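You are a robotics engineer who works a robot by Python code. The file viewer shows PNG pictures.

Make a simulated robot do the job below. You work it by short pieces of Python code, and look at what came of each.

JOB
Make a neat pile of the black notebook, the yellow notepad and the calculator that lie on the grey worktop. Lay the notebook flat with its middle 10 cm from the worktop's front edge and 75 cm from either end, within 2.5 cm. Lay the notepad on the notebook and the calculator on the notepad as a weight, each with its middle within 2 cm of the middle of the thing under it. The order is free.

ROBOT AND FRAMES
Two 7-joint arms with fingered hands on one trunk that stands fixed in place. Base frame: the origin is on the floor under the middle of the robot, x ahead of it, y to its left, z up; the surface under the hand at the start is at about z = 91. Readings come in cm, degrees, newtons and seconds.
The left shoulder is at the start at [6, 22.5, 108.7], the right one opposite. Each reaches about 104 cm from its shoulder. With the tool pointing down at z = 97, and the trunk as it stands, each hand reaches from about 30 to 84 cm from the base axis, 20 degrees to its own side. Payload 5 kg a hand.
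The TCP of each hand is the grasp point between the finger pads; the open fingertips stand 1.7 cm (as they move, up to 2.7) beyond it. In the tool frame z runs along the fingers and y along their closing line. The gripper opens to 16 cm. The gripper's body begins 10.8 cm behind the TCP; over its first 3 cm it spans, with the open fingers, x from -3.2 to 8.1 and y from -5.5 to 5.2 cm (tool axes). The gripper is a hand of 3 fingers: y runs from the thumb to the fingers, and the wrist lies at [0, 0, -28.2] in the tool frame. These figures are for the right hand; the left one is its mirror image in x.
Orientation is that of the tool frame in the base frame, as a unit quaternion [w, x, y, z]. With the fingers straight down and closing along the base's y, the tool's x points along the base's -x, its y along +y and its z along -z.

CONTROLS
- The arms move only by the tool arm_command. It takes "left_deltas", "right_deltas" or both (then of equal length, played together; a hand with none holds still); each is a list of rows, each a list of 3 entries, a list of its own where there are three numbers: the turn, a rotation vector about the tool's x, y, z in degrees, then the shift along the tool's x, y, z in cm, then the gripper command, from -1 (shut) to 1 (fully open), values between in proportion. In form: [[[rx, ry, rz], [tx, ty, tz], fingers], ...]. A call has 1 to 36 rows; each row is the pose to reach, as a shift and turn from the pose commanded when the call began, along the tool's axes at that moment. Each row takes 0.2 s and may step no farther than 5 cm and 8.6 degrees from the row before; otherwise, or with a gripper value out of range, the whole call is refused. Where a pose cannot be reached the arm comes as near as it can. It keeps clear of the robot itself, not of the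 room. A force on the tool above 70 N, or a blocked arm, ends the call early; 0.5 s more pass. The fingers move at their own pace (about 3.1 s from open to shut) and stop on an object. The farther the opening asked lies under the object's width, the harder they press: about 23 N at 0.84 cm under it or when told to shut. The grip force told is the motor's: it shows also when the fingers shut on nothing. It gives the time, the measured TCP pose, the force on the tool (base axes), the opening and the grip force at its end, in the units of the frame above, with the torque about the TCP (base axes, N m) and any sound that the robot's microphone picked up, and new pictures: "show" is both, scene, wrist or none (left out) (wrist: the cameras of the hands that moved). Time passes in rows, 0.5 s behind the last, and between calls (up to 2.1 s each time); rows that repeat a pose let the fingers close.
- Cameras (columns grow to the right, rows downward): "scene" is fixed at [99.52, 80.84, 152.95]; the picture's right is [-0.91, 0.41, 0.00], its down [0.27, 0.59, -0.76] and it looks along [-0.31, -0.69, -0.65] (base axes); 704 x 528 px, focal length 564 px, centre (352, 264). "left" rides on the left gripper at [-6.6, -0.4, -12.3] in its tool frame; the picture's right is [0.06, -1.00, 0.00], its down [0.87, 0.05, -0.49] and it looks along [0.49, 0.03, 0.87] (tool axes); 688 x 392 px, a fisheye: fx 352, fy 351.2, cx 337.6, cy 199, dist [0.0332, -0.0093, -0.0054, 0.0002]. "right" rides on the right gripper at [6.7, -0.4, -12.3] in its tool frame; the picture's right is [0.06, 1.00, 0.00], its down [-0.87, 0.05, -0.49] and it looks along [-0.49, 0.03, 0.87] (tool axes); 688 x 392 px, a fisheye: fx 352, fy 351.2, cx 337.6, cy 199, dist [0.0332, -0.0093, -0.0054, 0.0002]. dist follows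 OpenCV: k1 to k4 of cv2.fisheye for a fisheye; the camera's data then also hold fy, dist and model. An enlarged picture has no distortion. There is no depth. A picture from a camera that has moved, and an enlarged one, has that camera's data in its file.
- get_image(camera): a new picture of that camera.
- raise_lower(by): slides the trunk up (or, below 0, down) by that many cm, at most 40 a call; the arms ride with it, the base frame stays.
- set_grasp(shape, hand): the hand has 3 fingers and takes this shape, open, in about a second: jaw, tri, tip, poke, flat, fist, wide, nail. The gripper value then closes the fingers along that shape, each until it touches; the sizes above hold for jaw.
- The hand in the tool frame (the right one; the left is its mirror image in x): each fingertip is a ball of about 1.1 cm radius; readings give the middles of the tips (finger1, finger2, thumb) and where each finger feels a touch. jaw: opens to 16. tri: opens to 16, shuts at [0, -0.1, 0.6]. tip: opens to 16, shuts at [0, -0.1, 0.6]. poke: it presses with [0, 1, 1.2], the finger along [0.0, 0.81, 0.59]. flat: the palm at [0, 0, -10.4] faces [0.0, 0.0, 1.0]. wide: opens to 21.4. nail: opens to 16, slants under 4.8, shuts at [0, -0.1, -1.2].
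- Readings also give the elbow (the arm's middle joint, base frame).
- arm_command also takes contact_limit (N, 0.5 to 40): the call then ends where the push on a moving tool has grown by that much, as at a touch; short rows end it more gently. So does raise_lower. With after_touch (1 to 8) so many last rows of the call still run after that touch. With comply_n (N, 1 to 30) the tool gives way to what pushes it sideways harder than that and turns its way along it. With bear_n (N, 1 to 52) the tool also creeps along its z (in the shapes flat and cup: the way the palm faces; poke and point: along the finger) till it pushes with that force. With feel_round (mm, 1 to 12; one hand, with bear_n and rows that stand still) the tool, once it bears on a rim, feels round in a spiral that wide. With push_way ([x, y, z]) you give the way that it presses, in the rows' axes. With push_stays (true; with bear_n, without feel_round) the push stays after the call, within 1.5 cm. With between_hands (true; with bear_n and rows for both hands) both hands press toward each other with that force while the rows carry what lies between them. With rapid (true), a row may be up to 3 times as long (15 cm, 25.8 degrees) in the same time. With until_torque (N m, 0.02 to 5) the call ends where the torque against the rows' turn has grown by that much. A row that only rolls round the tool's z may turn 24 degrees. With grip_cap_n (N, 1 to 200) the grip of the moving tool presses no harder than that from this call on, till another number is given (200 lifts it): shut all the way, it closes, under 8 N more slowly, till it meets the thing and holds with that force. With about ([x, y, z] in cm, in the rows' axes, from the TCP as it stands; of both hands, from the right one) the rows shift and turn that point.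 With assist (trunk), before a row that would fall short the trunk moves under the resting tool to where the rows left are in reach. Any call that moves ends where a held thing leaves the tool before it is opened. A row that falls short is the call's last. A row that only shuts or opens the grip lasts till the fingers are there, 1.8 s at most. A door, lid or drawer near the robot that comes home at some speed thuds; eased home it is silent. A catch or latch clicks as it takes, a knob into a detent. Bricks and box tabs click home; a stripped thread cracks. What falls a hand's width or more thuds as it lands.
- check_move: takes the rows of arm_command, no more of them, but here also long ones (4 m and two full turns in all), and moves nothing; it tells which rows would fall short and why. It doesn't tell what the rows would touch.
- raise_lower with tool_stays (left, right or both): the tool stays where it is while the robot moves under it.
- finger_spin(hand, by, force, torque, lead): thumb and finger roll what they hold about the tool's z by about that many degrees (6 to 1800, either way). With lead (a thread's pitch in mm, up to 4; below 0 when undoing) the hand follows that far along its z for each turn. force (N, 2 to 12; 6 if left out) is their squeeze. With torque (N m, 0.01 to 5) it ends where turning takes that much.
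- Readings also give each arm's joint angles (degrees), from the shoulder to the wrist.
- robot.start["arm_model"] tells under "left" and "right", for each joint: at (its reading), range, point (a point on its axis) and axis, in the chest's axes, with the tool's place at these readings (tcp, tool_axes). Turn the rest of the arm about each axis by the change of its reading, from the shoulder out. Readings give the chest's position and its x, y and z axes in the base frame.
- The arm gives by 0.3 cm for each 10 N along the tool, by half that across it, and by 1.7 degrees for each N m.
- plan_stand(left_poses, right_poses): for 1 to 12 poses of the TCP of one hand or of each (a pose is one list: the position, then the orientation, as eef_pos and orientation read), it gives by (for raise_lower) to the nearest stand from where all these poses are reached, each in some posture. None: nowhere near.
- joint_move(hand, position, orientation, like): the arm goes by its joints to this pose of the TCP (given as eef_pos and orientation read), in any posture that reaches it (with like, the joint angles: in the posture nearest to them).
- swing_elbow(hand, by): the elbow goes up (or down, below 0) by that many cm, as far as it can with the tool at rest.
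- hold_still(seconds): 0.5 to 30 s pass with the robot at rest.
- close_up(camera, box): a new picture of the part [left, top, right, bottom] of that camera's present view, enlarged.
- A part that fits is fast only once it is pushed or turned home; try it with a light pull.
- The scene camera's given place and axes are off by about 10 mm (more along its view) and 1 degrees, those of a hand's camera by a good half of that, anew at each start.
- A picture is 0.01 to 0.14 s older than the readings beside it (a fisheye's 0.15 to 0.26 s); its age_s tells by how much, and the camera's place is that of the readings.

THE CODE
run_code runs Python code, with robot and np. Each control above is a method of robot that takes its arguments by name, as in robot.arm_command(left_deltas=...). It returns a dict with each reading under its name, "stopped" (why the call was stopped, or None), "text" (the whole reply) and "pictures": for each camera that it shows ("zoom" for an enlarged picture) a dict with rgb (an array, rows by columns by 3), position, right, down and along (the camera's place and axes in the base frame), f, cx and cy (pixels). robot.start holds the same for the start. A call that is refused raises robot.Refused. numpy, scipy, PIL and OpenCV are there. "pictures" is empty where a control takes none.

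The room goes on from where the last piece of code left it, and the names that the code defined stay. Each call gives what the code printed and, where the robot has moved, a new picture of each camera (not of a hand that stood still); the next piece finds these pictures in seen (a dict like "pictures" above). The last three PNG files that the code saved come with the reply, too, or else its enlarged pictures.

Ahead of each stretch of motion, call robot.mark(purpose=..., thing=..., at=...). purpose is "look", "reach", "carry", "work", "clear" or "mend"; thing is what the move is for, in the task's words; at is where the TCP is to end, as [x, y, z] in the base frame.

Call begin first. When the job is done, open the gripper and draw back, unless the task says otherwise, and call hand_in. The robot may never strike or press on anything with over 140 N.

Request:
begin()

```text
The code runs in /workdir/runs/start0.
t: 0.0
left_eef_pos: [56.94, 38.49, 112.34]
left_orientation: [0.0, 0.001, 1.0, 0.0]
left_contact_force: [0.1, -0.1, -0.1]
left_torque: [0.0, -0.02, -0.04]
left_finger_gap: 15.98
left_gripper_force: 0.0
left_shape: jaw
left_fingertips: [[-1.52, 9.07, 0.59], [1.47, 9.13, 0.57], [-0.01, -9.21, 0.52]]
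left_joint angles: [2.1, 17.1, -3.2, 82.4, -48.0, 94.9, 59.6]
left_elbow: [21.8, 35.7, 143.14]
right_eef_pos: [59.91, -16.38, 110.95]
right_orientation: [0.0, 0.001, 1.0, 0.0]
right_contact_force: [0.3, 1.3, -0.1]
right_torque: [0.02, 0.01, 0.03]
right_finger_gap: 15.96
right_gripper_force: 0.0
right_shape: jaw
right_fingertips: [[1.46, 9.03, 0.66], [-1.51, 9.06, 0.67], [-0.03, -9.21, 0.52]]
right_joint angles: [-15.7, 26.9, 1.3, 81.8, -48.1, 93.5, -95.6]
right_elbow: [26.78, -28.23, 142.64]
trunk travel left (down, up): [-47.5, 11.5]
chest position: [-0.03, 0.03, 108.63]
chest axes: [[1.0, 0.0, -0.0001], [0.0, 1.0, -0.0001], [0.0001, 0.0001, 1.0]]
at 0 s; pictures: scene, right, left
```

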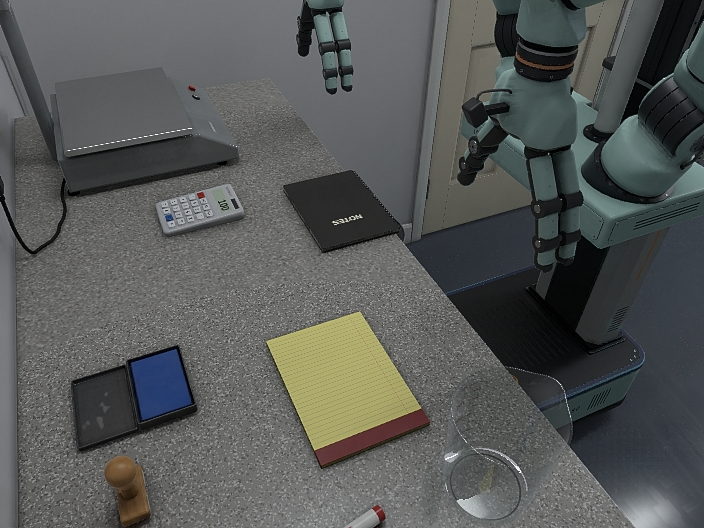

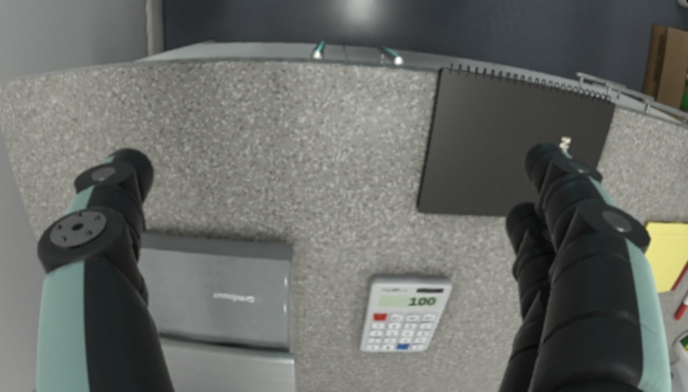

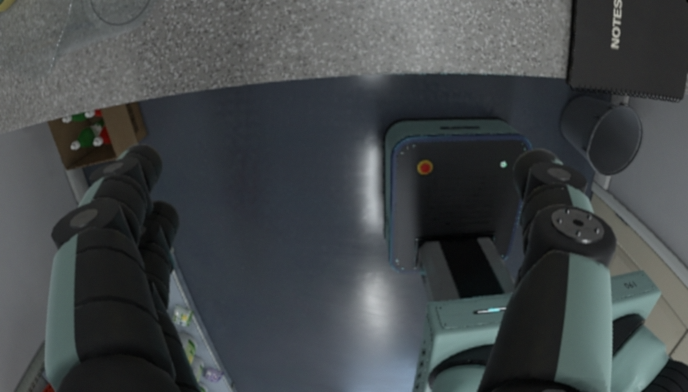

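```python
import pickle, json
from PIL import Image
s=robot.start
print(s.keys())
for k,v in s['pictures'].items():
    print(k,{a:(b if a!='rgb' else b.shape) for a,b in v.items()})
print(s['arm_model'])
print(s['text'])
import os; print(os.getcwd(), os.listdir('.'))
z=robot.close_up(camera='scene',box=[260,150,436,282])
print(z.keys(), {a:(b if a!='rgb' else b.shape) for a,b in z['pictures']['zoom'].items()})
z2=robot.close_up(camera='scene',box=[240,290,480,470])
z3=robot.close_up(camera='scene',box=[140,160,260,250])
```

```text
dict_keys(['stopped', 'text', 't', 'left_eef_pos', 'left_orientation', 'left_contact_force', 'left_torque', 'left_finger_gap', 'left_gripper_force', 'left_shape', 'left_fingertips', 'left_joint angles', 'left_elbow', 'right_eef_pos', 'right_orientation', 'right_contact_force', 'right_torque', 'right_finger_gap', 'right_gripper_force', 'right_shape', 'right_fingertips', 'right_joint angles', 'right_elbow', 'trunk travel left (down, up)', 'chest position', 'chest axes', 'pictures', 'arm_model'])
scene {'position': array([ 99.52,  80.84, 152.95]), 'right': array([-0.9111,  0.4123,  0.    ]), 'down': array([ 0.2689,  0.5941, -0.7581]), 'along': array([-0.3125, -0.6907, -0.6521]), 'f': 563.9, 'cx': 352.0, 'cy': 264.0, 'age_s': 0.05, 'rgb': (528, 704, 3)}
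right {'position': array([ 53.24, -16.95, 123.29]), 'right': array([-0.061 ,  0.9981,  0.0019]), 'down': array([0.8693, 0.0522, 0.4916]), 'along': array([ 0.4905,  0.0317, -0.8709]), 'f': 352.0, 'cx': 337.6, 'cy': 199.0, 'fy': 351.2, 'dist': array([ 0.0332, -0.0093, -0.0054,  0.0002]), 'model': 'fisheye', 'age_s': 0.176, 'rgb': (392, 688, 3)}
left {'position': array([ 63.52,  38.  , 124.74]), 'right': array([-6.150e-02, -9.981e-01,  2.000e-04]), 'down': array([-0.8697,  0.0536,  0.4906]), 'along': array([-0.4896,  0.0299, -0.8714]), 'f': 352.0, 'cx': 337.6, 'cy': 199.0, 'fy': 351.2, 'dist': array([ 0.0332, -0.0093, -0.0054,  0.0002]), 'model': 'fisheye', 'age_s': 0.2, 'rgb': (392, 688, 3)}
{'left': {'at': [2.13, 17.08, -3.24, 82.39, -47.97, 94.92, 59.62], 'range': [[-129.0, 129.0], [-84.0, 118.0], [-147.0, 147.0], [2.0, 147.0], [-164.0, 164.0], [-164.0, 164.0], [-172.0, 172.0]], 'point': [[5.99, 16.62, -16.03], [5.99, 22.48, 0.01], [9.53, 26.55, 10.79], [21.48, 36.0, 34.74], [33.22, 37.65, 36.24], [56.82, 38.39, 31.78], [56.82, 38.39, 24.78]], 'axis': [[-0.0001, 0.3428, 0.9394], [-0.0371, 0.9387, -0.3426], [-0.2934, -0.338, -0.8943], [-0.091, 0.941, -0.3258], [-0.9822, -0.0307, 0.1856], [-0.4381, 0.747, 0.5002], [-0.0002, -0.0001, 1.0]], 'slides': [False, False, False, False, False, False, False], 'tcp': [56.83, 38.39, 3.61], 'tool_axes': [[-1.0, -0.0001, -0.0002], [-0.0001, 1.0, 0.0001], [0.0002, 0.0001, -1.0]]}, 'right': {'at': [-15.75, 26.86, 1.31, 81.77, -48.14, 93.47, -95.63], 'range': [[-129.0, 129.0], [-84.0, 118.0], [-147.0, 147.0], [2.0, 147.0], [-164.0, 164.0], [-164.0, 164.0], [-172.0, 172.0]], 'point': [[5.99, -16.63, -16.04], [5.99, -22.49, 0.01], [11.23, -24.79, 10.61], [26.77, -28.58, 34.06], [38.21, -25.34, 35.32], [59.97, -16.41, 30.42], [59.97, -16.41,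 23.42]], 'axis': [[0.0001, 0.343, -0.9394], [-0.2715, 0.9041, 0.3301], [0.4348, -0.1907, 0.8801], [-0.2911, 0.8951, 0.3378], [0.9057, 0.3716, -0.2042], [0.086, 0.8621, -0.4995], [0.0002, 0.0008, -1.0]], 'slides': [False, False, False, False, False, False, False], 'tcp': [59.98, -16.39, 2.24], 'tool_axes': [[-1.0, 0.0011, -0.0002], [0.0011, 1.0, 0.0008], [0.0002, 0.0008, -1.0]]}}
t: 0.0
left_eef_pos: [56.94, 38.49, 112.34]
left_orientation: [0.0, 0.001, 1.0, 0.0]
left_contact_force: [0.1, -0.1, -0.1]
left_torque: [0.0, -0.02, -0.04]
left_finger_gap: 15.98
left_gripper_force: 0.0
left_shape: jaw
left_fingertips: [[-1.52, 9.07, 0.59], [1.47, 9.13, 0.57], [-0.01, -9.21, 0.52]]
left_joint angles: [2.1, 17.1, -3.2, 82.4, -48.0, 94.9, 59.6]
left_elbow: [21.8, 35.7, 143.14]
right_eef_pos: [59.91, -16.38, 110.95]
right_orientation: [0.0, 0.001, 1.0, 0.0]
right_contact_force: [0.3, 1.3, -0.1]
right_torque: [0.02, 0.01, 0.03]
right_finger_gap: 15.96
right_gripper_force: 0.0
right_shape: jaw
right_fingertips: [[1.46, 9.03, 0.66], [-1.51, 9.06, 0.67], [-0.03, -9.21, 0.52]]
right_joint angles: [-15.7, 26.9, 1.3, 81.8, -48.1, 93.5, -95.6]
right_elbow: [26.78, -28.23, 142.64]
trunk travel left (down, up): [-47.5, 11.5]
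chest position: [-0.03, 0.03, 108.63]
chest axes: [[1.0, 0.0, -0.0001], [0.0, 1.0, -0.0001], [0.0001, 0.0001, 1.0]]
/workdir/runs/start0 ['now.json', '.link', '.new', '.mark', '.shown', 'printed.txt', 'pics']
dict_keys(['stopped', 'text', '4.00 times; it has an f, cx and cy of its own', 'pictures']) {'position': array([ 99.52,  80.84, 152.95]), 'right': array([-0.9111,  0.4123,  0.    ]), 'down': array([ 0.2689,  0.5941, -0.7581]), 'along': array([-0.3125, -0.6907, -0.6521]), 'f': 2255.7, 'cx': 368.0, 'cy': 456.0, 'age_s': 0.05, 'rgb': (528, 704, 3)}
at 0 s; pictures: 002_zoom.png, 003_zoom.png, 004_zoom.png
```

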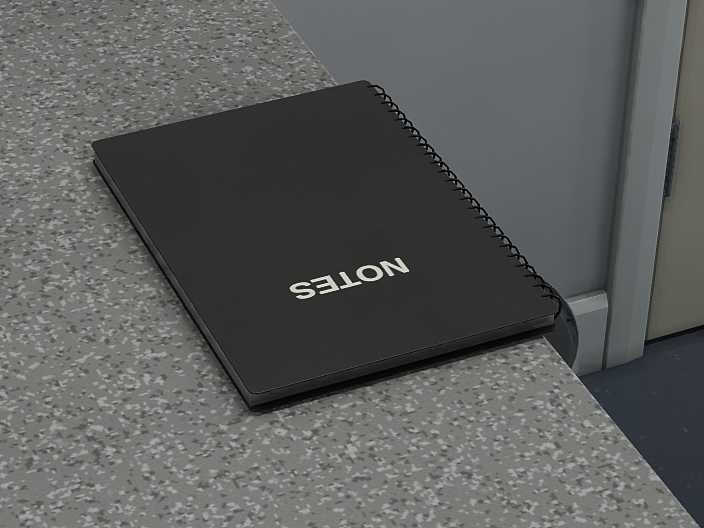

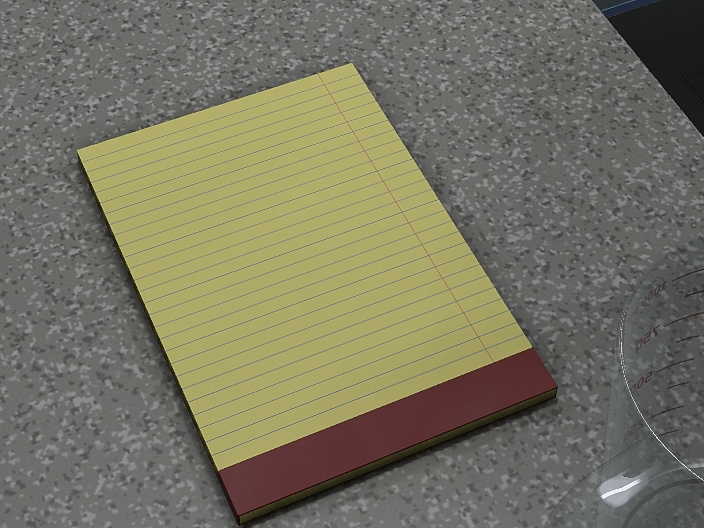

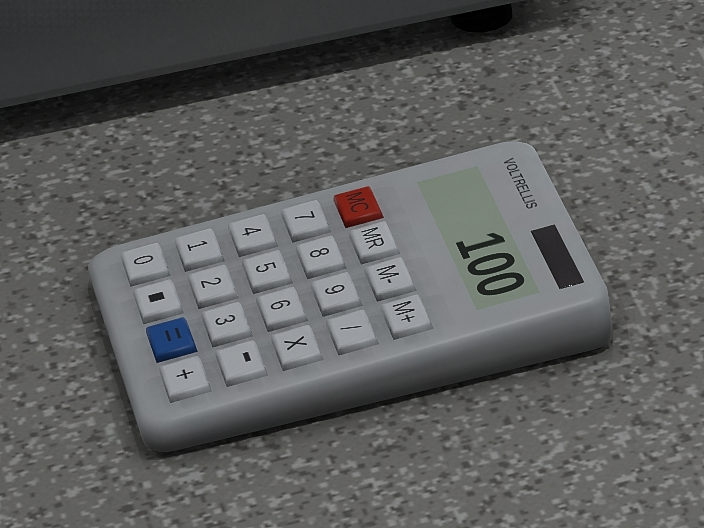

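```python
import cv2
from scipy.spatial.transform import Rotation as Rot
np.set_printoptions(precision=2,suppress=True)
P={'s0':s['pictures']['scene'],'r0':s['pictures']['right'],'l0':s['pictures']['left'],
 'znb':z['pictures']['zoom'],'zpad':z2['pictures']['zoom'],'zcal':z3['pictures']['zoom']}
def ray(c,u,v):
    if c.get('model')=='fisheye':
        K=np.array([[c['f'],0,c['cx']],[0,c['fy'],c['cy']],[0,0,1.]])
        p=cv2.fisheye.undistortPoints(np.array([[[u,v]]],float),K,np.array(c['dist'],float))[0,0]
        x,y=p
    else:
        x=(u-c['cx'])/c['f']; y=(v-c['cy'])/c.get('fy',c['f'])
    d=x*np.array(c['right'])+y*np.array(c['down'])+np.array(c['along'])
    return np.array(c['position'],float),d/np.linalg.norm(d)
def hit(c,u,v,zz):
    o,d=ray(c,u,v); return o+d*(zz-o[2])/d[2]
def proj(c,p):
    q=np.array(p,float)-c['position']
    X=np.array([q@c['right'],q@c['down'],q@c['along']])
    if c.get('model')=='fisheye':
        r=np.hypot(X[0],X[1]); th=np.arctan2(r,X[2]); k=c['dist']
        td=th*(1+k[0]*th**2+k[1]*th**4+k[2]*th**6+k[3]*th**8)
        return np.array([c['cx']+c['f']*td*X[0]/r,c['cy']+c['fy']*td*X[1]/r])
    return np.array([c['cx']+c['f']*X[0]/X[2],c['cy']+c.get('fy',c['f'])*X[1]/X[2]])
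def tri(*obs):
    A=np.zeros((3,3));b=np.zeros(3);R=[]
    for c,u,v in obs:
        o,d=ray(c,u,v);M=np.eye(3)-np.outer(d,d);A+=M;b+=M@o;R.append((o,M))
    p=np.linalg.solve(A,b)
    return p,[round(float(np.linalg.norm(M@(p-o))),2) for o,M in R]
for n,uv in [('nb',[(91,143),(368,80),(556,313),(250,396)])]:
    for u in uv: print(n,hit(P['znb'],*u,92.2))
for u in [(77,150),(352,63),(557,388),(239,517)]: print('pad',hit(P['zpad'],*u,92))
for u in [(85,258),(525,137),(612,290),(150,432)]: print('cal',hit(P['zcal'],*u,92.5))
for u in [(270,79),(345,170),(400,235),(447,295),(520,385),(632,527),(14,120),(18,400),(18,527)]: print('edge',hit(P['s0'],*u,91))
for u in [(0,82),(140,62),(300,58),(435,67),(615,105),(687,127)]: print('edge r',hit(P['r0'],*u,91))
for u in [(0,132),(140,100),(300,80),(435,74),(565,79)]: print('edge l',hit(P['l0'],*u,91))
a=robot.close_up(camera='right',box=[390,40,688,230]);P['zr_nb']=a['pictures']['zoom']
a=robot.close_up(camera='left',box=[488,0,688,114]);P['zl_nb']=a['pictures']['zoom']
a=robot.close_up(camera='right',box=[300,250,510,370]);P['zr_cal']=a['pictures']['zoom']
```

```text
nb [ 73.09 -10.66  92.2 ]
nb [ 58.23 -10.42  92.2 ]
nb [58.74 11.04 92.2 ]
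nb [73.37 10.85 92.2 ]
pad [88.46 26.64 92.  ]
pad [73.74 26.8  92.  ]
pad [73.95 47.93 92.  ]
pad [88.52 47.86 92.  ]
cal [ 97.19 -14.19  92.5 ]
cal [ 82.51 -15.36  92.5 ]
cal [82.33 -5.53 92.5 ]
cal [96.97 -4.1  92.5 ]
edge [ 58.33 -64.37  91.  ]
edge [ 58.75 -12.82  91.  ]
edge [58.71 11.51 91.  ]
edge [59.23 28.28 91.  ]
edge [59.51 47.36 91.  ]
edge [60.13 67.97 91.  ]
edge [121.81 -66.37  91.  ]
edge [121.19  22.1   91.  ]
edge [121.24  40.32  91.  ]
edge r [ 57.23 -58.71  91.  ]
edge r [ 57.17 -36.04  91.  ]
edge r [ 57.1  -20.03  91.  ]
edge r [56.94 -7.68 91.  ]
edge r [57.28 14.91 91.  ]
edge r [57.28 31.14 91.  ]
edge l [58.13 85.29 91.  ]
edge l [57.92 59.35 91.  ]
edge l [57.82 41.94 91.  ]
edge l [57.85 28.91 91.  ]
edge l [57.85 13.87 91.  ]
at 0 s; pictures: 005_zoom.png, 006_zoom.png, 007_zoom.png
```

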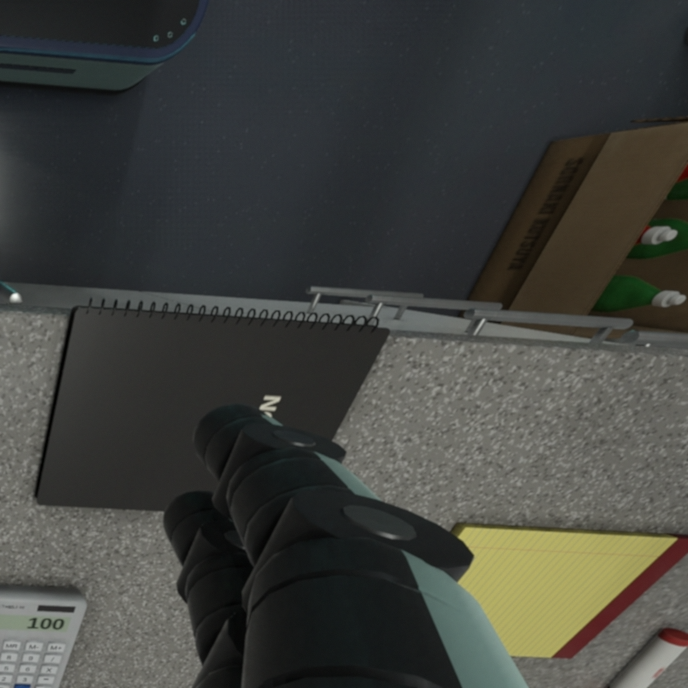

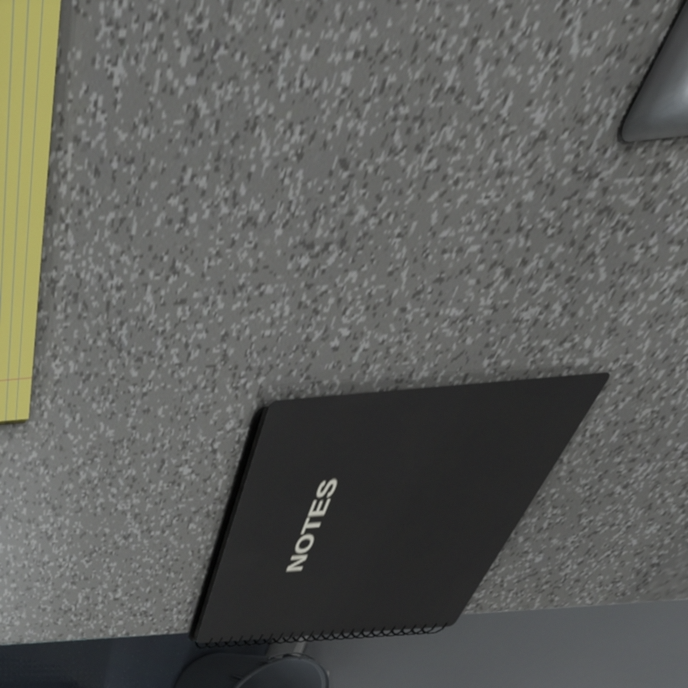

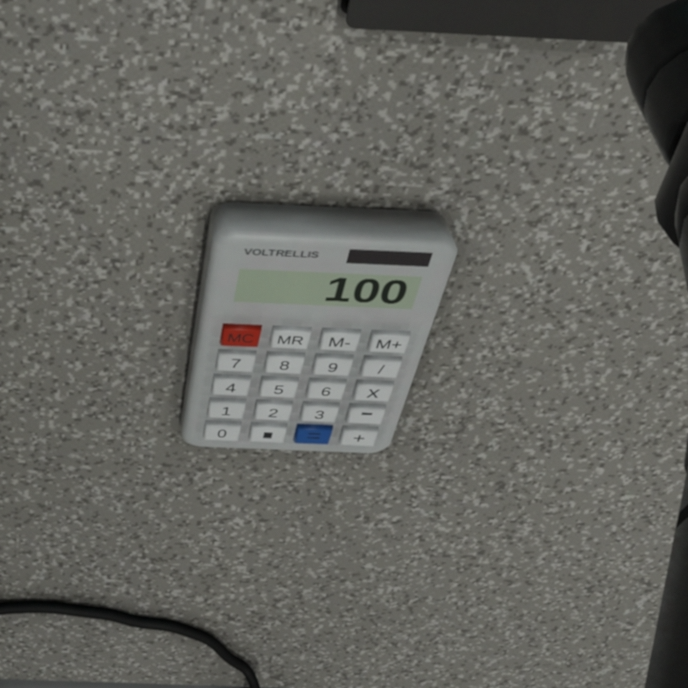

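```python
def zoom(cam,box,name=None):
    a=robot.close_up(camera=cam,box=box)['pictures']['zoom']
    if name: P[name]=a
    return a
zoom('right',[0,40,200,300],'zr_end')
zoom('left',[0,0,200,200],'zl_end')
zoom('scene',[0,0,352,264],'zs_end')
```

```text
at 0 s; pictures: 008_zoom.png, 009_zoom.png, 010_zoom.png
```

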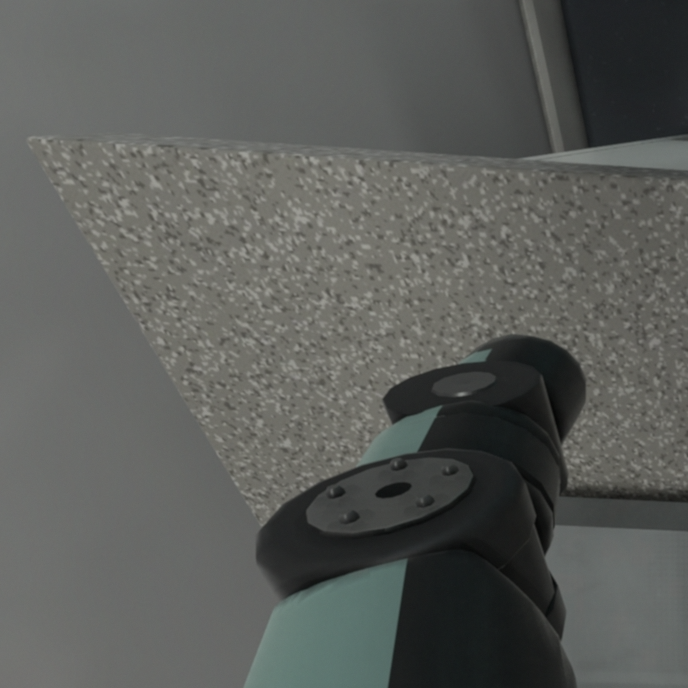

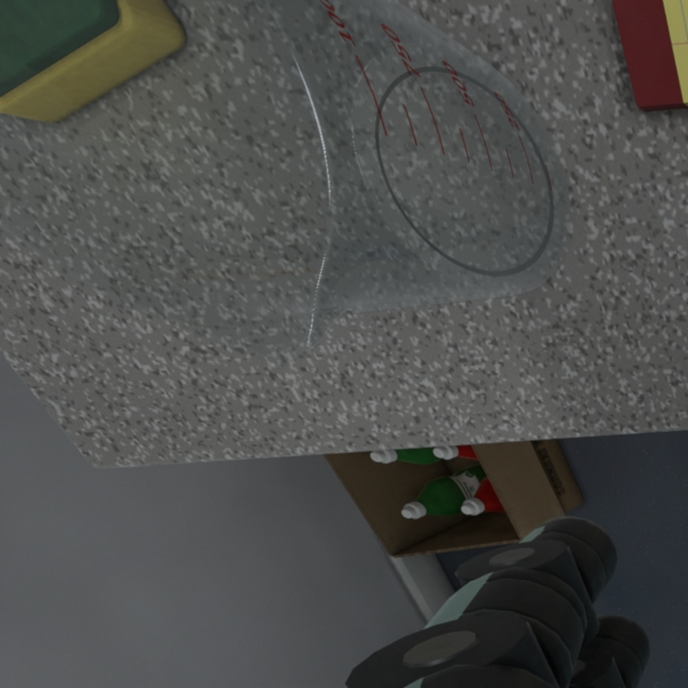

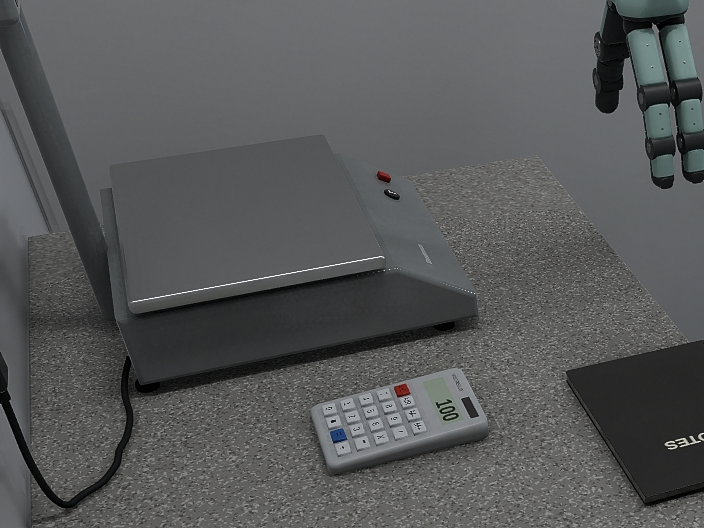

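```python
print('right corner',hit(P['zr_end'],27,140,91),hit(P['zr_end'],260,525,91))
print('left corner',hit(P['zl_end'],93,467,91),hit(P['zl_end'],2,355,91), hit(P['zl_end'],686,429,91))
print('scene corner',hit(P['zs_end'],540,155,91),hit(P['zs_end'],28,237,91))
def projN(c,pts):
    q=pts-np.array(c['position'])
    X=q@np.array(c['right']);Y=q@np.array(c['down']);Z=q@np.array(c['along'])
    if c.get('model')=='fisheye':
        r=np.hypot(X,Y)+1e-9; th=np.arctan2(r,Z); k=c['dist']
        td=th*(1+k[0]*th**2+k[1]*th**4+k[2]*th**6+k[3]*th**8)
        u=c['cx']+c['f']*td*X/r;v=c['cy']+c['fy']*td*Y/r
        bad=th>1.4
    else:
        u=c['cx']+c['f']*X/Z;v=c['cy']+c.get('fy',c['f'])*Y/Z;bad=Z<=0
    u=np.where(bad,-1e4,u);v=np.where(bad,-1e4,v)
    return u,v
def ortho(cams,zz,xr=(50,110),yr=(-70,95),res=0.05):
    # image: columns = -y (left of robot at left), rows = -x (far at top)
    xs=np.arange(xr[1],xr[0],-res);ys=np.arange(yr[1],yr[0],-res)
    X,Y=np.meshgrid(xs,ys,indexing='ij');pts=np.stack([X,Y,np.full_like(X,zz)],-1)
    out=np.zeros(X.shape+(3,),np.uint8);best=np.zeros(X.shape)
    for c in cams:
        u,v=projN(c,pts);h,w=c['rgb'].shape[:2]
        m=np.minimum(np.minimum(u,w-1-u),np.minimum(v,h-1-v))
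        im=cv2.remap(np.ascontiguousarray(c['rgb']),(u-0.5).astype(np.float32),(v-0.5).astype(np.float32),cv2.INTER_LINEAR)
        sel=m>best;out[sel]=im[sel];best[sel]=m[sel]
    return out,best>0
T={'scene':[],'right':[],'left':[]}
for x0 in range(0,600,132):
    for y0 in [60,160,260,360,396]:
        T['scene'].append(zoom('scene',[x0,y0,x0+176,y0+132]))
for x0 in [0,110,220,330,440,528]:
    for y0 in [30,130,232]:
        T['right'].append(zoom('right',[x0,y0,x0+160,y0+160]))
for x0 in [0,110,220,330,440,528]:
    T['left'].append(zoom('left',[x0,0,x0+160,160]))
for k in T:
    o,m=ortho(T[k],91,res=0.1)
    Image.fromarray(o).save(f'o_{k}.png')
```

```text
right corner [ 57.69 -60.44  91.  ] [ 81.4  -60.64  91.  ]
left corner [57.92 88.9  91.  ] [64.2  89.01 91.  ] [57.9  51.82 91.  ]
scene corner [ 58.01 -65.35  91.  ] [121.81 -67.24  91.  ]
at 0 s; pictures: o_scene.png, o_right.png, o_left.png
```

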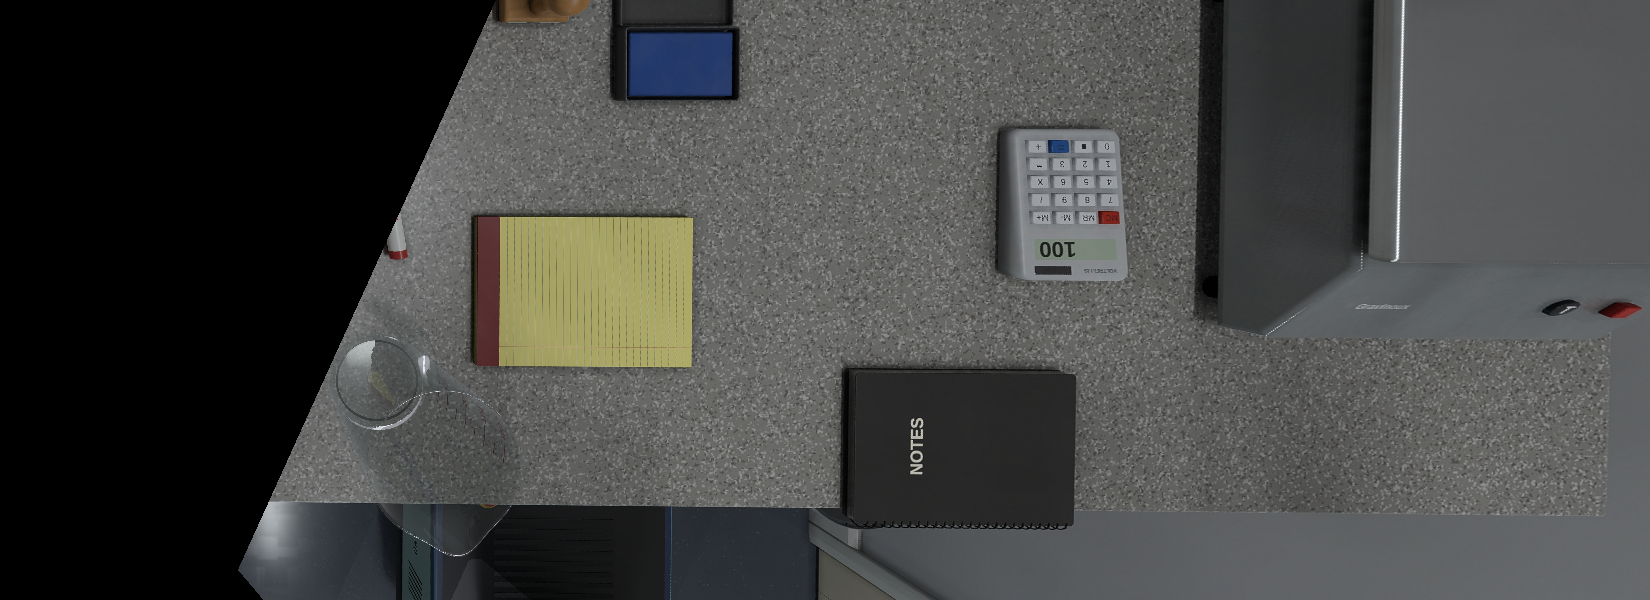

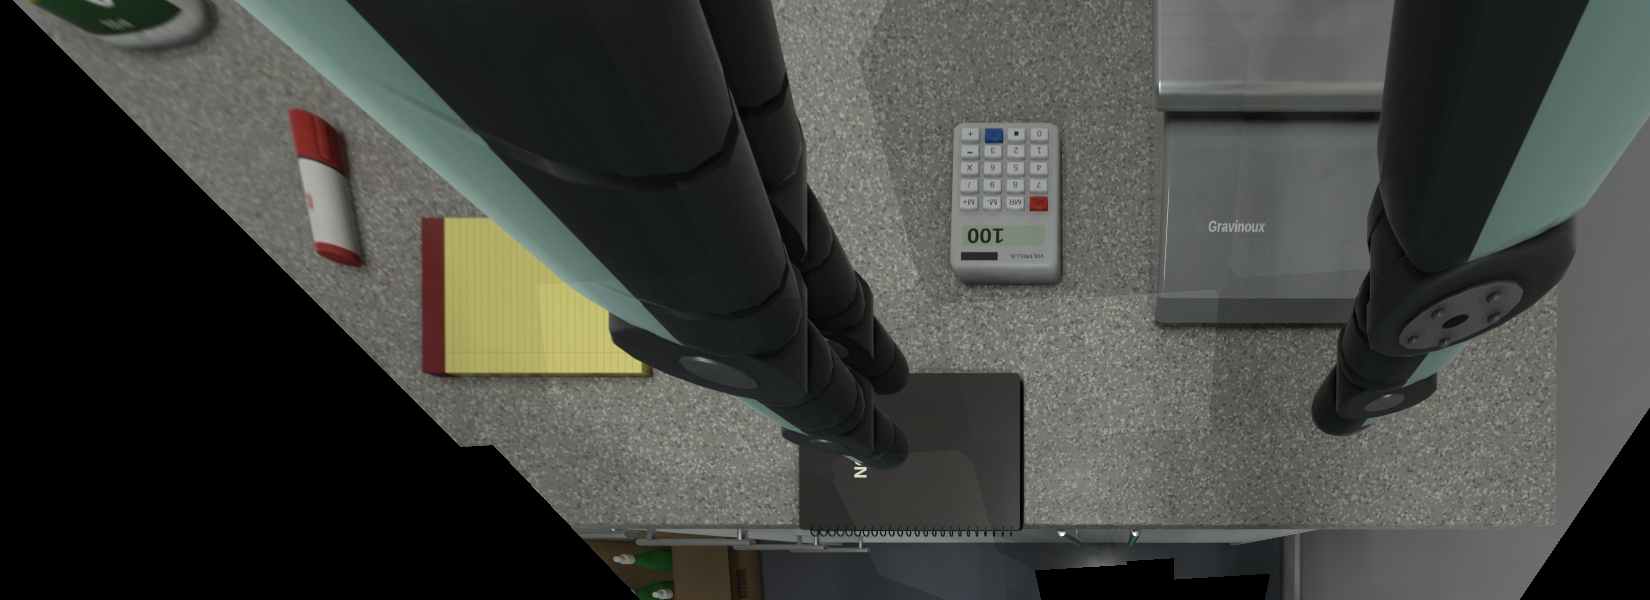

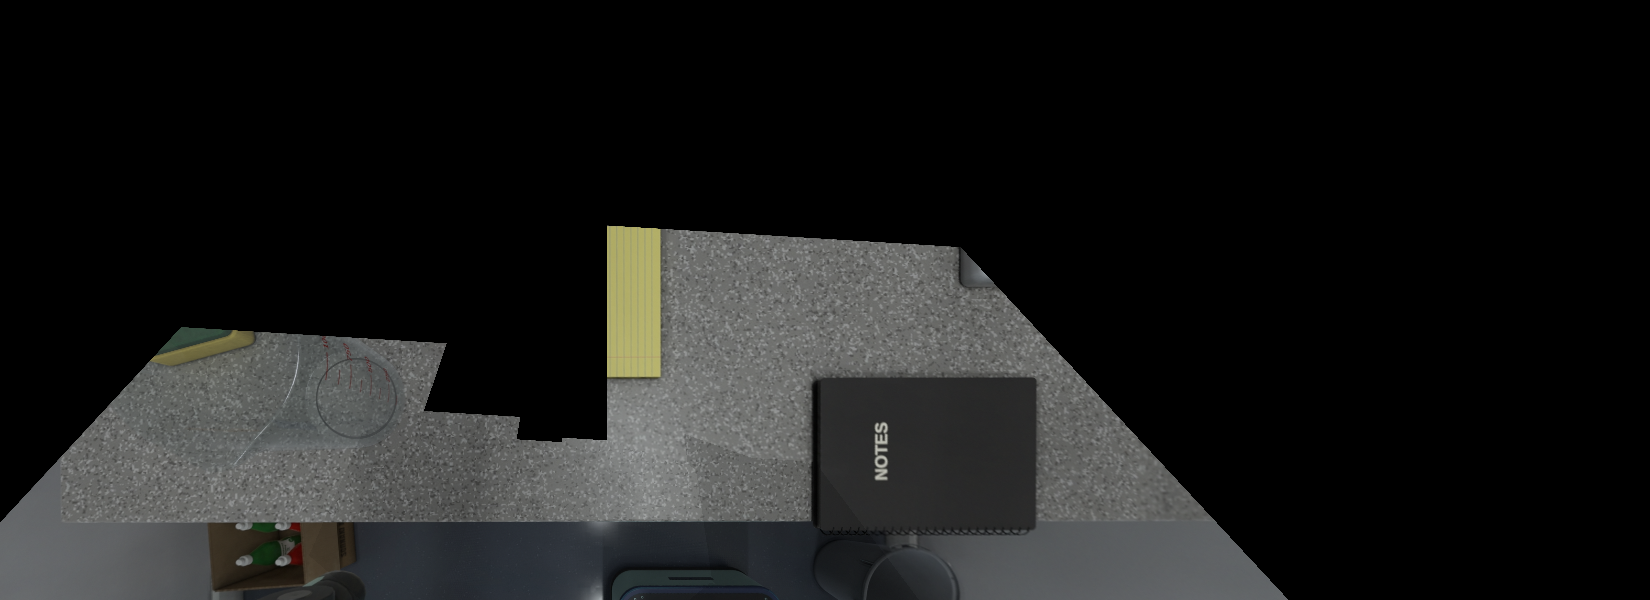

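```python
from scipy.optimize import least_squares
RES=0.07;XR=(50,110);YR=(-70,95)
def hp(o):
    g=cv2.cvtColor(o,cv2.COLOR_RGB2GRAY).astype(np.float32)
    g=cv2.GaussianBlur(g,(0,0),1.0);return g-cv2.GaussianBlur(g,(0,0),7)
O={k:ortho(T[k],91,XR,YR,RES) for k in T}
def px2w(r,c,zz=91): return np.array([XR[1]-r*RES,YR[1]-c*RES,zz])
def match(A,B,step=50,hs=32,sr=90,thr=0.55):
    a,ma=A;b,mb=B;ga,gb=hp(a),hp(b);out=[]
    gr=cv2.cvtColor(a,cv2.COLOR_RGB2GRAY)
    for r in range(hs,a.shape[0]-hs,step):
        for c in range(hs,a.shape[1]-hs,step):
            if not ma[r-hs:r+hs,c-hs:c+hs].all(): continue
            pa=a[r-hs:r+hs,c-hs:c+hs].astype(int)
            if np.percentile(gr[r-hs:r+hs,c-hs:c+hs],2)<55 or np.percentile(pa.max(2)-pa.min(2),98)>22: continue
            if px2w(r+hs,c)[0]<58.5: continue
            t=ga[r-hs:r+hs+1,c-hs:c+hs+1]
            if t.std()<3: continue
            r0,c0=max(0,r-hs-sr),max(0,c-hs-sr)
            S=gb[r0:r+hs+sr,c0:c+hs+sr]
            R=cv2.matchTemplate(S,t,cv2.TM_CCOEFF_NORMED)
            _,mx,_,(j,i)=cv2.minMaxLoc(R)
            if mx<thr or i in(0,R.shape[0]-1) or j in (0,R.shape[1]-1): continue
            di=0.5*(R[i-1,j]-R[i+1,j])/(R[i-1,j]-2*R[i,j]+R[i+1,j]);dj=0.5*(R[i,j-1]-R[i,j+1])/(R[i,j-1]-2*R[i,j]+R[i,j+1])
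            out.append((px2w(r,c),px2w(r0+i+di+hs,c0+j+dj+hs),mx))
    return out
M={}
for a,b in [('right','scene'),('left','scene'),('right','left')]:
    M[a,b]=match(O[a],O[b])
    d=np.array([m[1]-m[0] for m in M[a,b]])
    print(a,b,len(d),np.median(d,0),d.std(0),d.min(0),d.max(0))
zoom('scene',[280,0,400,100],'zs_rh')
zoom('scene',[440,100,640,280],'zs_lh')
```

```text
right scene 129 [ 0.99 -3.78  0.  ] [0.71 1.2  0.  ] [-1.55 -5.35  0.  ] [5.57 4.83 0.  ]
left scene 73 [ 1.44 -2.82  0.  ] [1.65 2.37 0.  ] [-6.09 -5.6   0.  ] [5.69 6.23 0.  ]
right left 75 [0.14 1.27 0.  ] [3.11 2.92 0.  ] [-6.09 -3.73  0.  ] [6.22 6.19 0.  ]
at 0 s; pictures: 060_zoom.png, 061_zoom.png
```

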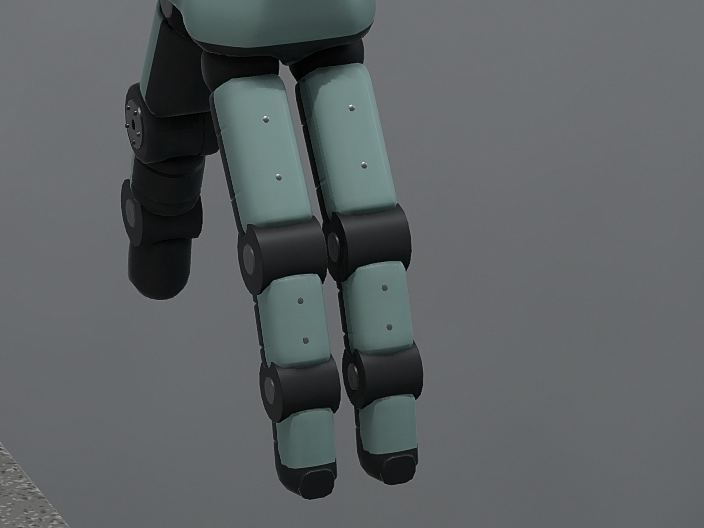

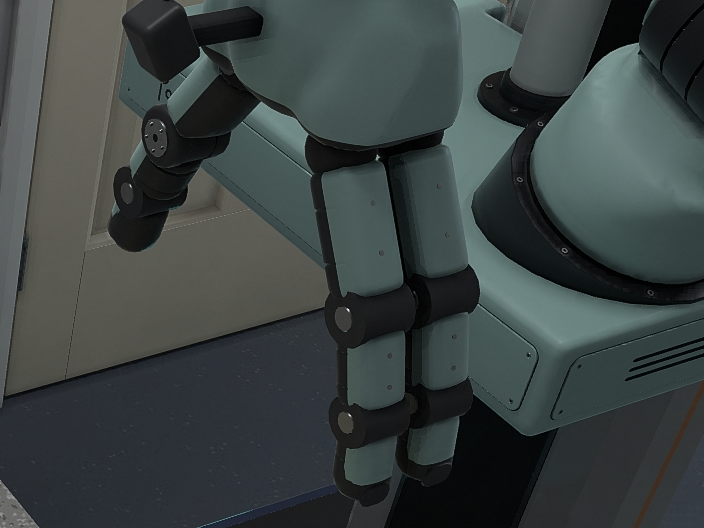

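```python
def Rq(q): return Rot.from_quat([q[1],q[2],q[3],q[0]]).as_matrix()
def tips(r,h): return np.array(r[h+'_eef_pos'])+np.array(r[h+'_fingertips'])@Rq(r[h+'_orientation']).T
tr,tl=tips(s,'right'),tips(s,'left')
print(tr,tl)
for p in tr: print(proj(P['zs_rh'],p),proj(P['r0'],p))
for p in tl: print(proj(P['zs_lh'],p),proj(P['l0'],p))
a=zoom('right',[80,120,200,240],'zr_th');b=zoom('right',[480,120,620,260],'zr_f')
for p in tr: print('zr',proj(a,p),proj(b,p))
c=zoom('left',[80,120,220,260],'zl_f');d=zoom('left',[490,120,610,240],'zl_th')
for p in tl: print('zl',proj(c,p),proj(d,p))
Image.fromarray(np.vstack([np.hstack([a['rgb'],b['rgb']]),np.hstack([c['rgb'],d['rgb']])])).save('tips.png')
```

```text
[[ 58.47  -7.35 110.29]
 [ 61.44  -7.32 110.28]
 [ 59.92 -25.59 110.43]] [[ 58.48  47.56 111.75]
 [ 55.49  47.62 111.77]
 [ 56.93  29.28 111.82]]
[445.98 482.39] [542.36 169.27]
[366.48 498.17] [523.92 224.24]
[210.9  302.53] [136.11 177.58]
[425.19 492.29] [131.74 166.17]
[488.19 471.84] [149.38 222.45]
[183.66 242.98] [539.71 175.17]
zr [2184.54  305.36] [256.11 274.7 ]
zr [2084.38  550.1 ] [175.38 471.93]
zr [367.09 343.22] [-1208.61   305.21]
zl [301.48 253.56] [-1488.87   296.68]
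zl [387.21 475.54] [-1397.05   534.42]
zl [1916.34  289.95] [240.7  335.65]
at 0 s; pictures: tips.png
```

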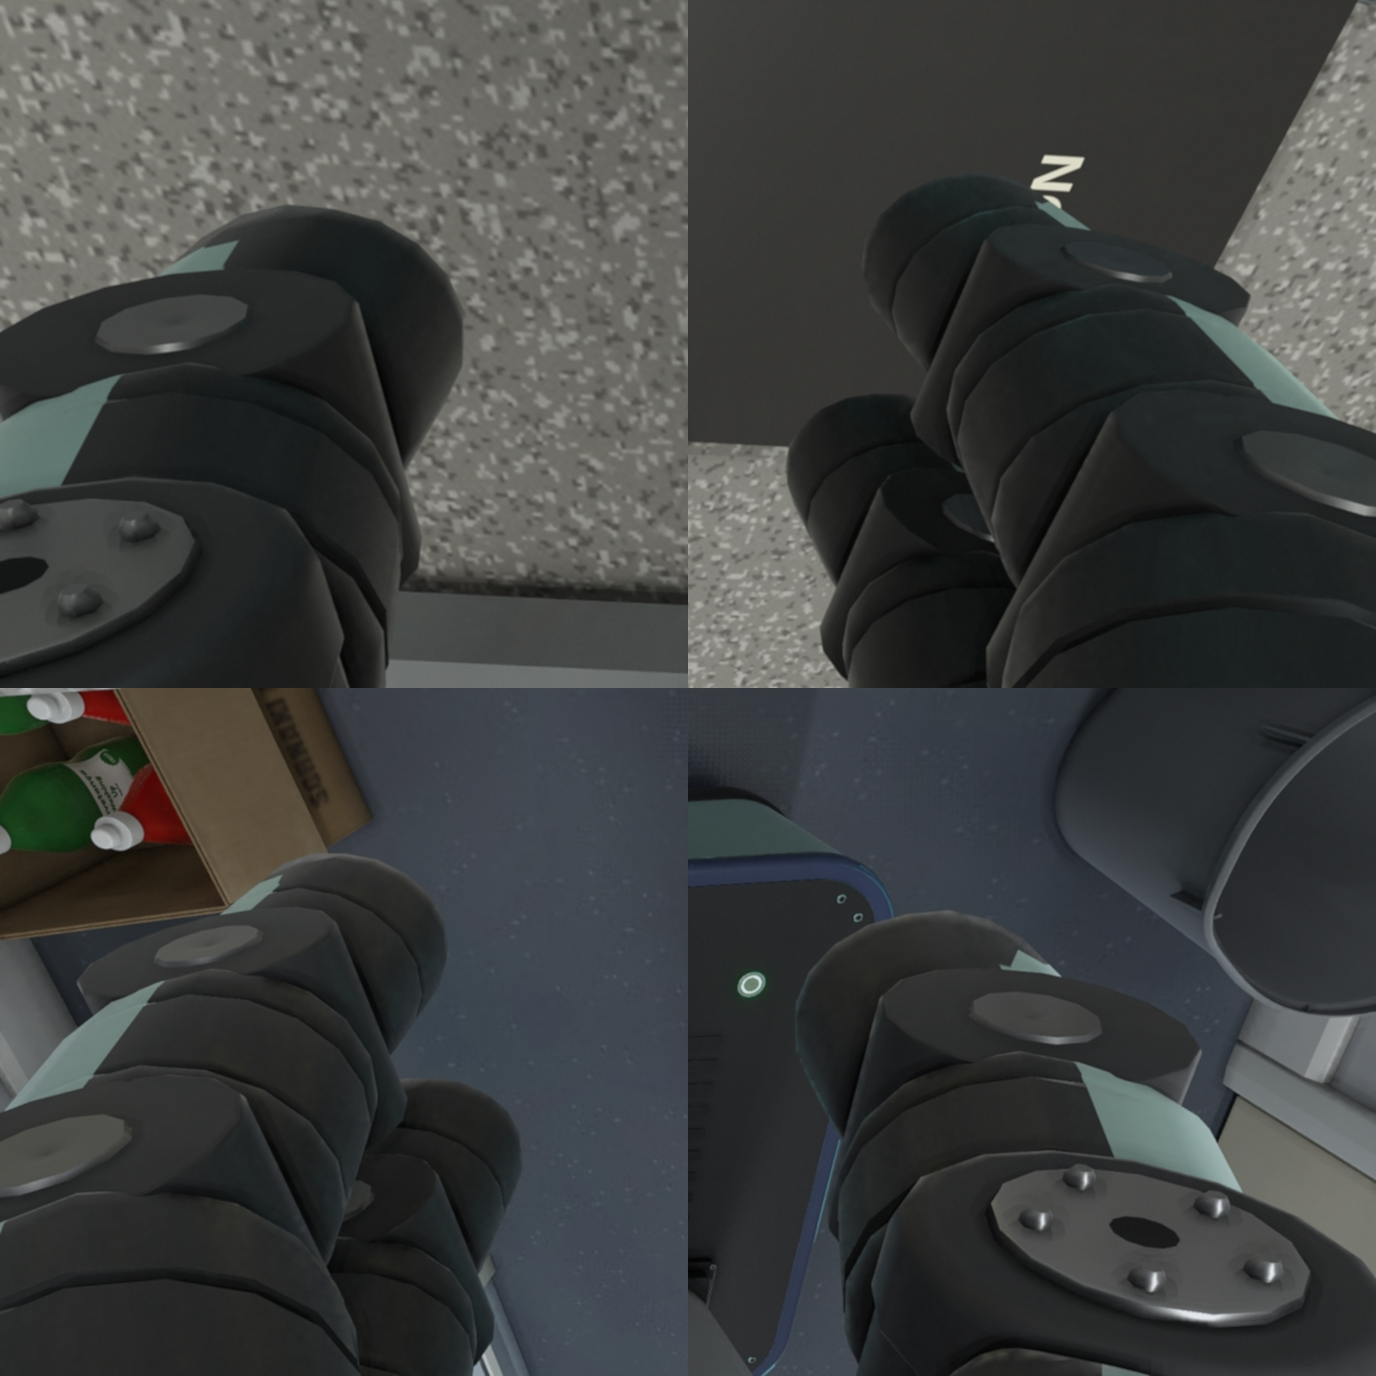

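```python
base={'scene':P['s0'],'right':P['r0'],'left':P['l0']}
names=['scene','right','left']
Rtool0={'right':Rq(s['right_orientation']),'left':Rq(s['left_orientation']),'scene':np.eye(3)}
def corr(c,k,x,Rt=None):
    # correction: translation and rotation vector (deg), in the tool frame for hand cameras
    i=names.index(k);Rt=Rtool0[k] if Rt is None else Rt
    dt=Rt@x[6*i:6*i+3];dR=Rot.from_rotvec(np.radians(Rt@x[6*i+3:6*i+6])).as_matrix()
    o=dict(c);o['position']=np.array(c['position'])+dt
    for a in('right','down','along'):o[a]=dR@np.array(c[a])
    return o
def rays_corr(k,pts,x):
    i=names.index(k);Rt=Rtool0[k]
    o=np.array(base[k]['position']);d=pts-o
    d=Rot.from_rotvec(np.radians(Rt@x[6*i+3:6*i+6])).apply(d);return o+Rt@x[6*i:6*i+3],d
def onplane(k,pts,x):
    o,d=rays_corr(k,pts,x);return o+d*((x[18]-o[2])/d[:,2])[:,None]
tipobs=[('scene','zs_rh',(386,456),tr[0]),('scene','zs_rh',(305,470),tr[1]),('scene','zs_rh',(159,269),tr[2]),
('scene','zs_lh',(361,479),tl[0]),('scene','zs_lh',(424,461),tl[1]),('scene','zs_lh',(135,227),tl[2]),
('right','zr_th',(323,343),tr[2]),('right','zr_f',(280,277),tr[0]),('right','zr_f',(189,484),tr[1]),
('left','zl_f',(343,268),tl[0]),('left','zl_f',(431,481),tl[1]),('left','zl_th',(247,361),tl[2])]
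MM={k:(np.array([m[0] for m in v]),np.array([m[1] for m in v]),np.array([m[2] for m in v])) for k,v in M.items()}
inl={}
for k,(A,B,sc) in MM.items():
    H,msk=cv2.findHomography(A[:,:2],B[:,:2],cv2.RANSAC,0.15);inl[k]=msk[:,0]>0;print(k,inl[k].sum(),A[inl[k]].min(0),A[inl[k]].max(0))
def resid(x,parts=False):
    r1=[]
    for k,(A,B,sc) in MM.items():
        r1.append(((onplane(k[0],A[inl[k]],x)-onplane(k[1],B[inl[k]],x))[:,:2]/0.08).ravel())
    r2=[]
    for k,n,uv,p in tipobs:
        o,d=ray(corr(P[n],k,x),*uv);e=(p-o)-d*((p-o)@d);r2.append(e/0.15)
    sig=np.array([1,1,1,1,1,1]+[.5]*12)
    r3=np.r_[x[:18]/sig,(x[18]-91)/0.5]
    if parts:return r1,r2,r3
    return np.concatenate(r1+r2+[r3])
x0=np.r_[np.zeros(18),91]
sol=least_squares(resid,x0);X=sol.x
print(X[:18].reshape(3,6),X[18])
r1,r2,r3=resid(X,True);print([np.std(r)*0.08 for r in r1]);print(np.array(r2)*0.15)
print(np.sqrt(np.diag(np.linalg.inv(sol.jac.T@sol.jac))))
ZT=X[18]
print('right corner',hit(corr(P['zr_end'],'right',X),27,140,ZT),hit(corr(P['zr_end'],'right',X),260,525,ZT))
print('left corner',[hit(corr(P['zl_end'],'left',X),*u,ZT) for u in[(93,467),(2,355),(686,429)]])
print('scene corner',[hit(corr(P['zs_end'],'scene',X),*u,ZT) for u in [(540,155),(28,237)]])
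```

```text
('right', 'scene') 124 [ 62.26 -61.24  91.  ] [104.26  47.26  91.  ]
('left', 'scene') 57 [ 62.26 -15.74  91.  ] [83.26 61.26 91.  ]
('right', 'left') 25 [ 62.26 -19.24  91.  ] [83.26 36.76 91.  ]
[[-0.3   1.35  0.65  0.96  0.66 -0.29]
 [-0.23  0.12  0.36 -0.02  0.16  0.23]
 [-0.32  0.02 -0.44 -0.08  0.26  0.39]] 91.0550923845183
[np.float64(0.012147519987440914), np.float64(0.005989199435444912), np.float64(0.007044953102583835)]
[[-0.   -0.05  0.11]
 [-0.06 -0.02  0.09]
 [ 0.1  -0.04 -0.  ]
 [-0.11 -0.06  0.15]
 [-0.08 -0.12  0.18]
 [-0.03  0.06 -0.05]
 [ 0.03  0.05 -0.02]
 [-0.06 -0.07 -0.08]
 [-0.12 -0.   -0.08]
 [ 0.06  0.01 -0.02]
 [ 0.09  0.08 -0.  ]
 [ 0.22  0.2  -0.26]]
[0.18 0.14 0.11 0.03 0.03 0.1  0.07 0.09 0.07 0.02 0.04 0.1  0.08 0.07
 0.07 0.04 0.08 0.1  0.08]
right corner [ 57.6  -59.74  91.06] [ 80.92 -59.94  91.06]
left corner [array([58.36, 89.74, 91.06]), array([64.73, 89.76, 91.06]), array([58.09, 52.1 , 91.06])]
scene corner [array([ 57.16, -59.63,  91.06]), array([119.34, -60.07,  91.06])]
at 0 s; pictures: none, as the robot has not moved
```

```python
a=zoom('scene',[300,440,360,485],'zp1');b=zoom('scene',[400,395,460,440],'zp2');c=zoom('scene',[295,225,355,270],'zn1');d=zoom('scene',[365,205,425,250],'zn2')
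Image.fromarray(np.vstack([np.hstack([a['rgb'],b['rgb']]),np.hstack([c['rgb'],d['rgb']])])).save('corn.png')
Tc={k:[corr(c,k,X) for c in T[k]] for k in T}
o1,_=ortho(Tc['scene'],92.0,(54,102),(-20,68),0.06);Image.fromarray(o1).save('o1.png')
o2,_=ortho(Tc['right'],92.0,(54,102),(-20,68),0.06);Image.fromarray(o2).save('o2.png')
```

```text
at 0 s; pictures: corn.png, o1.png, o2.png
```

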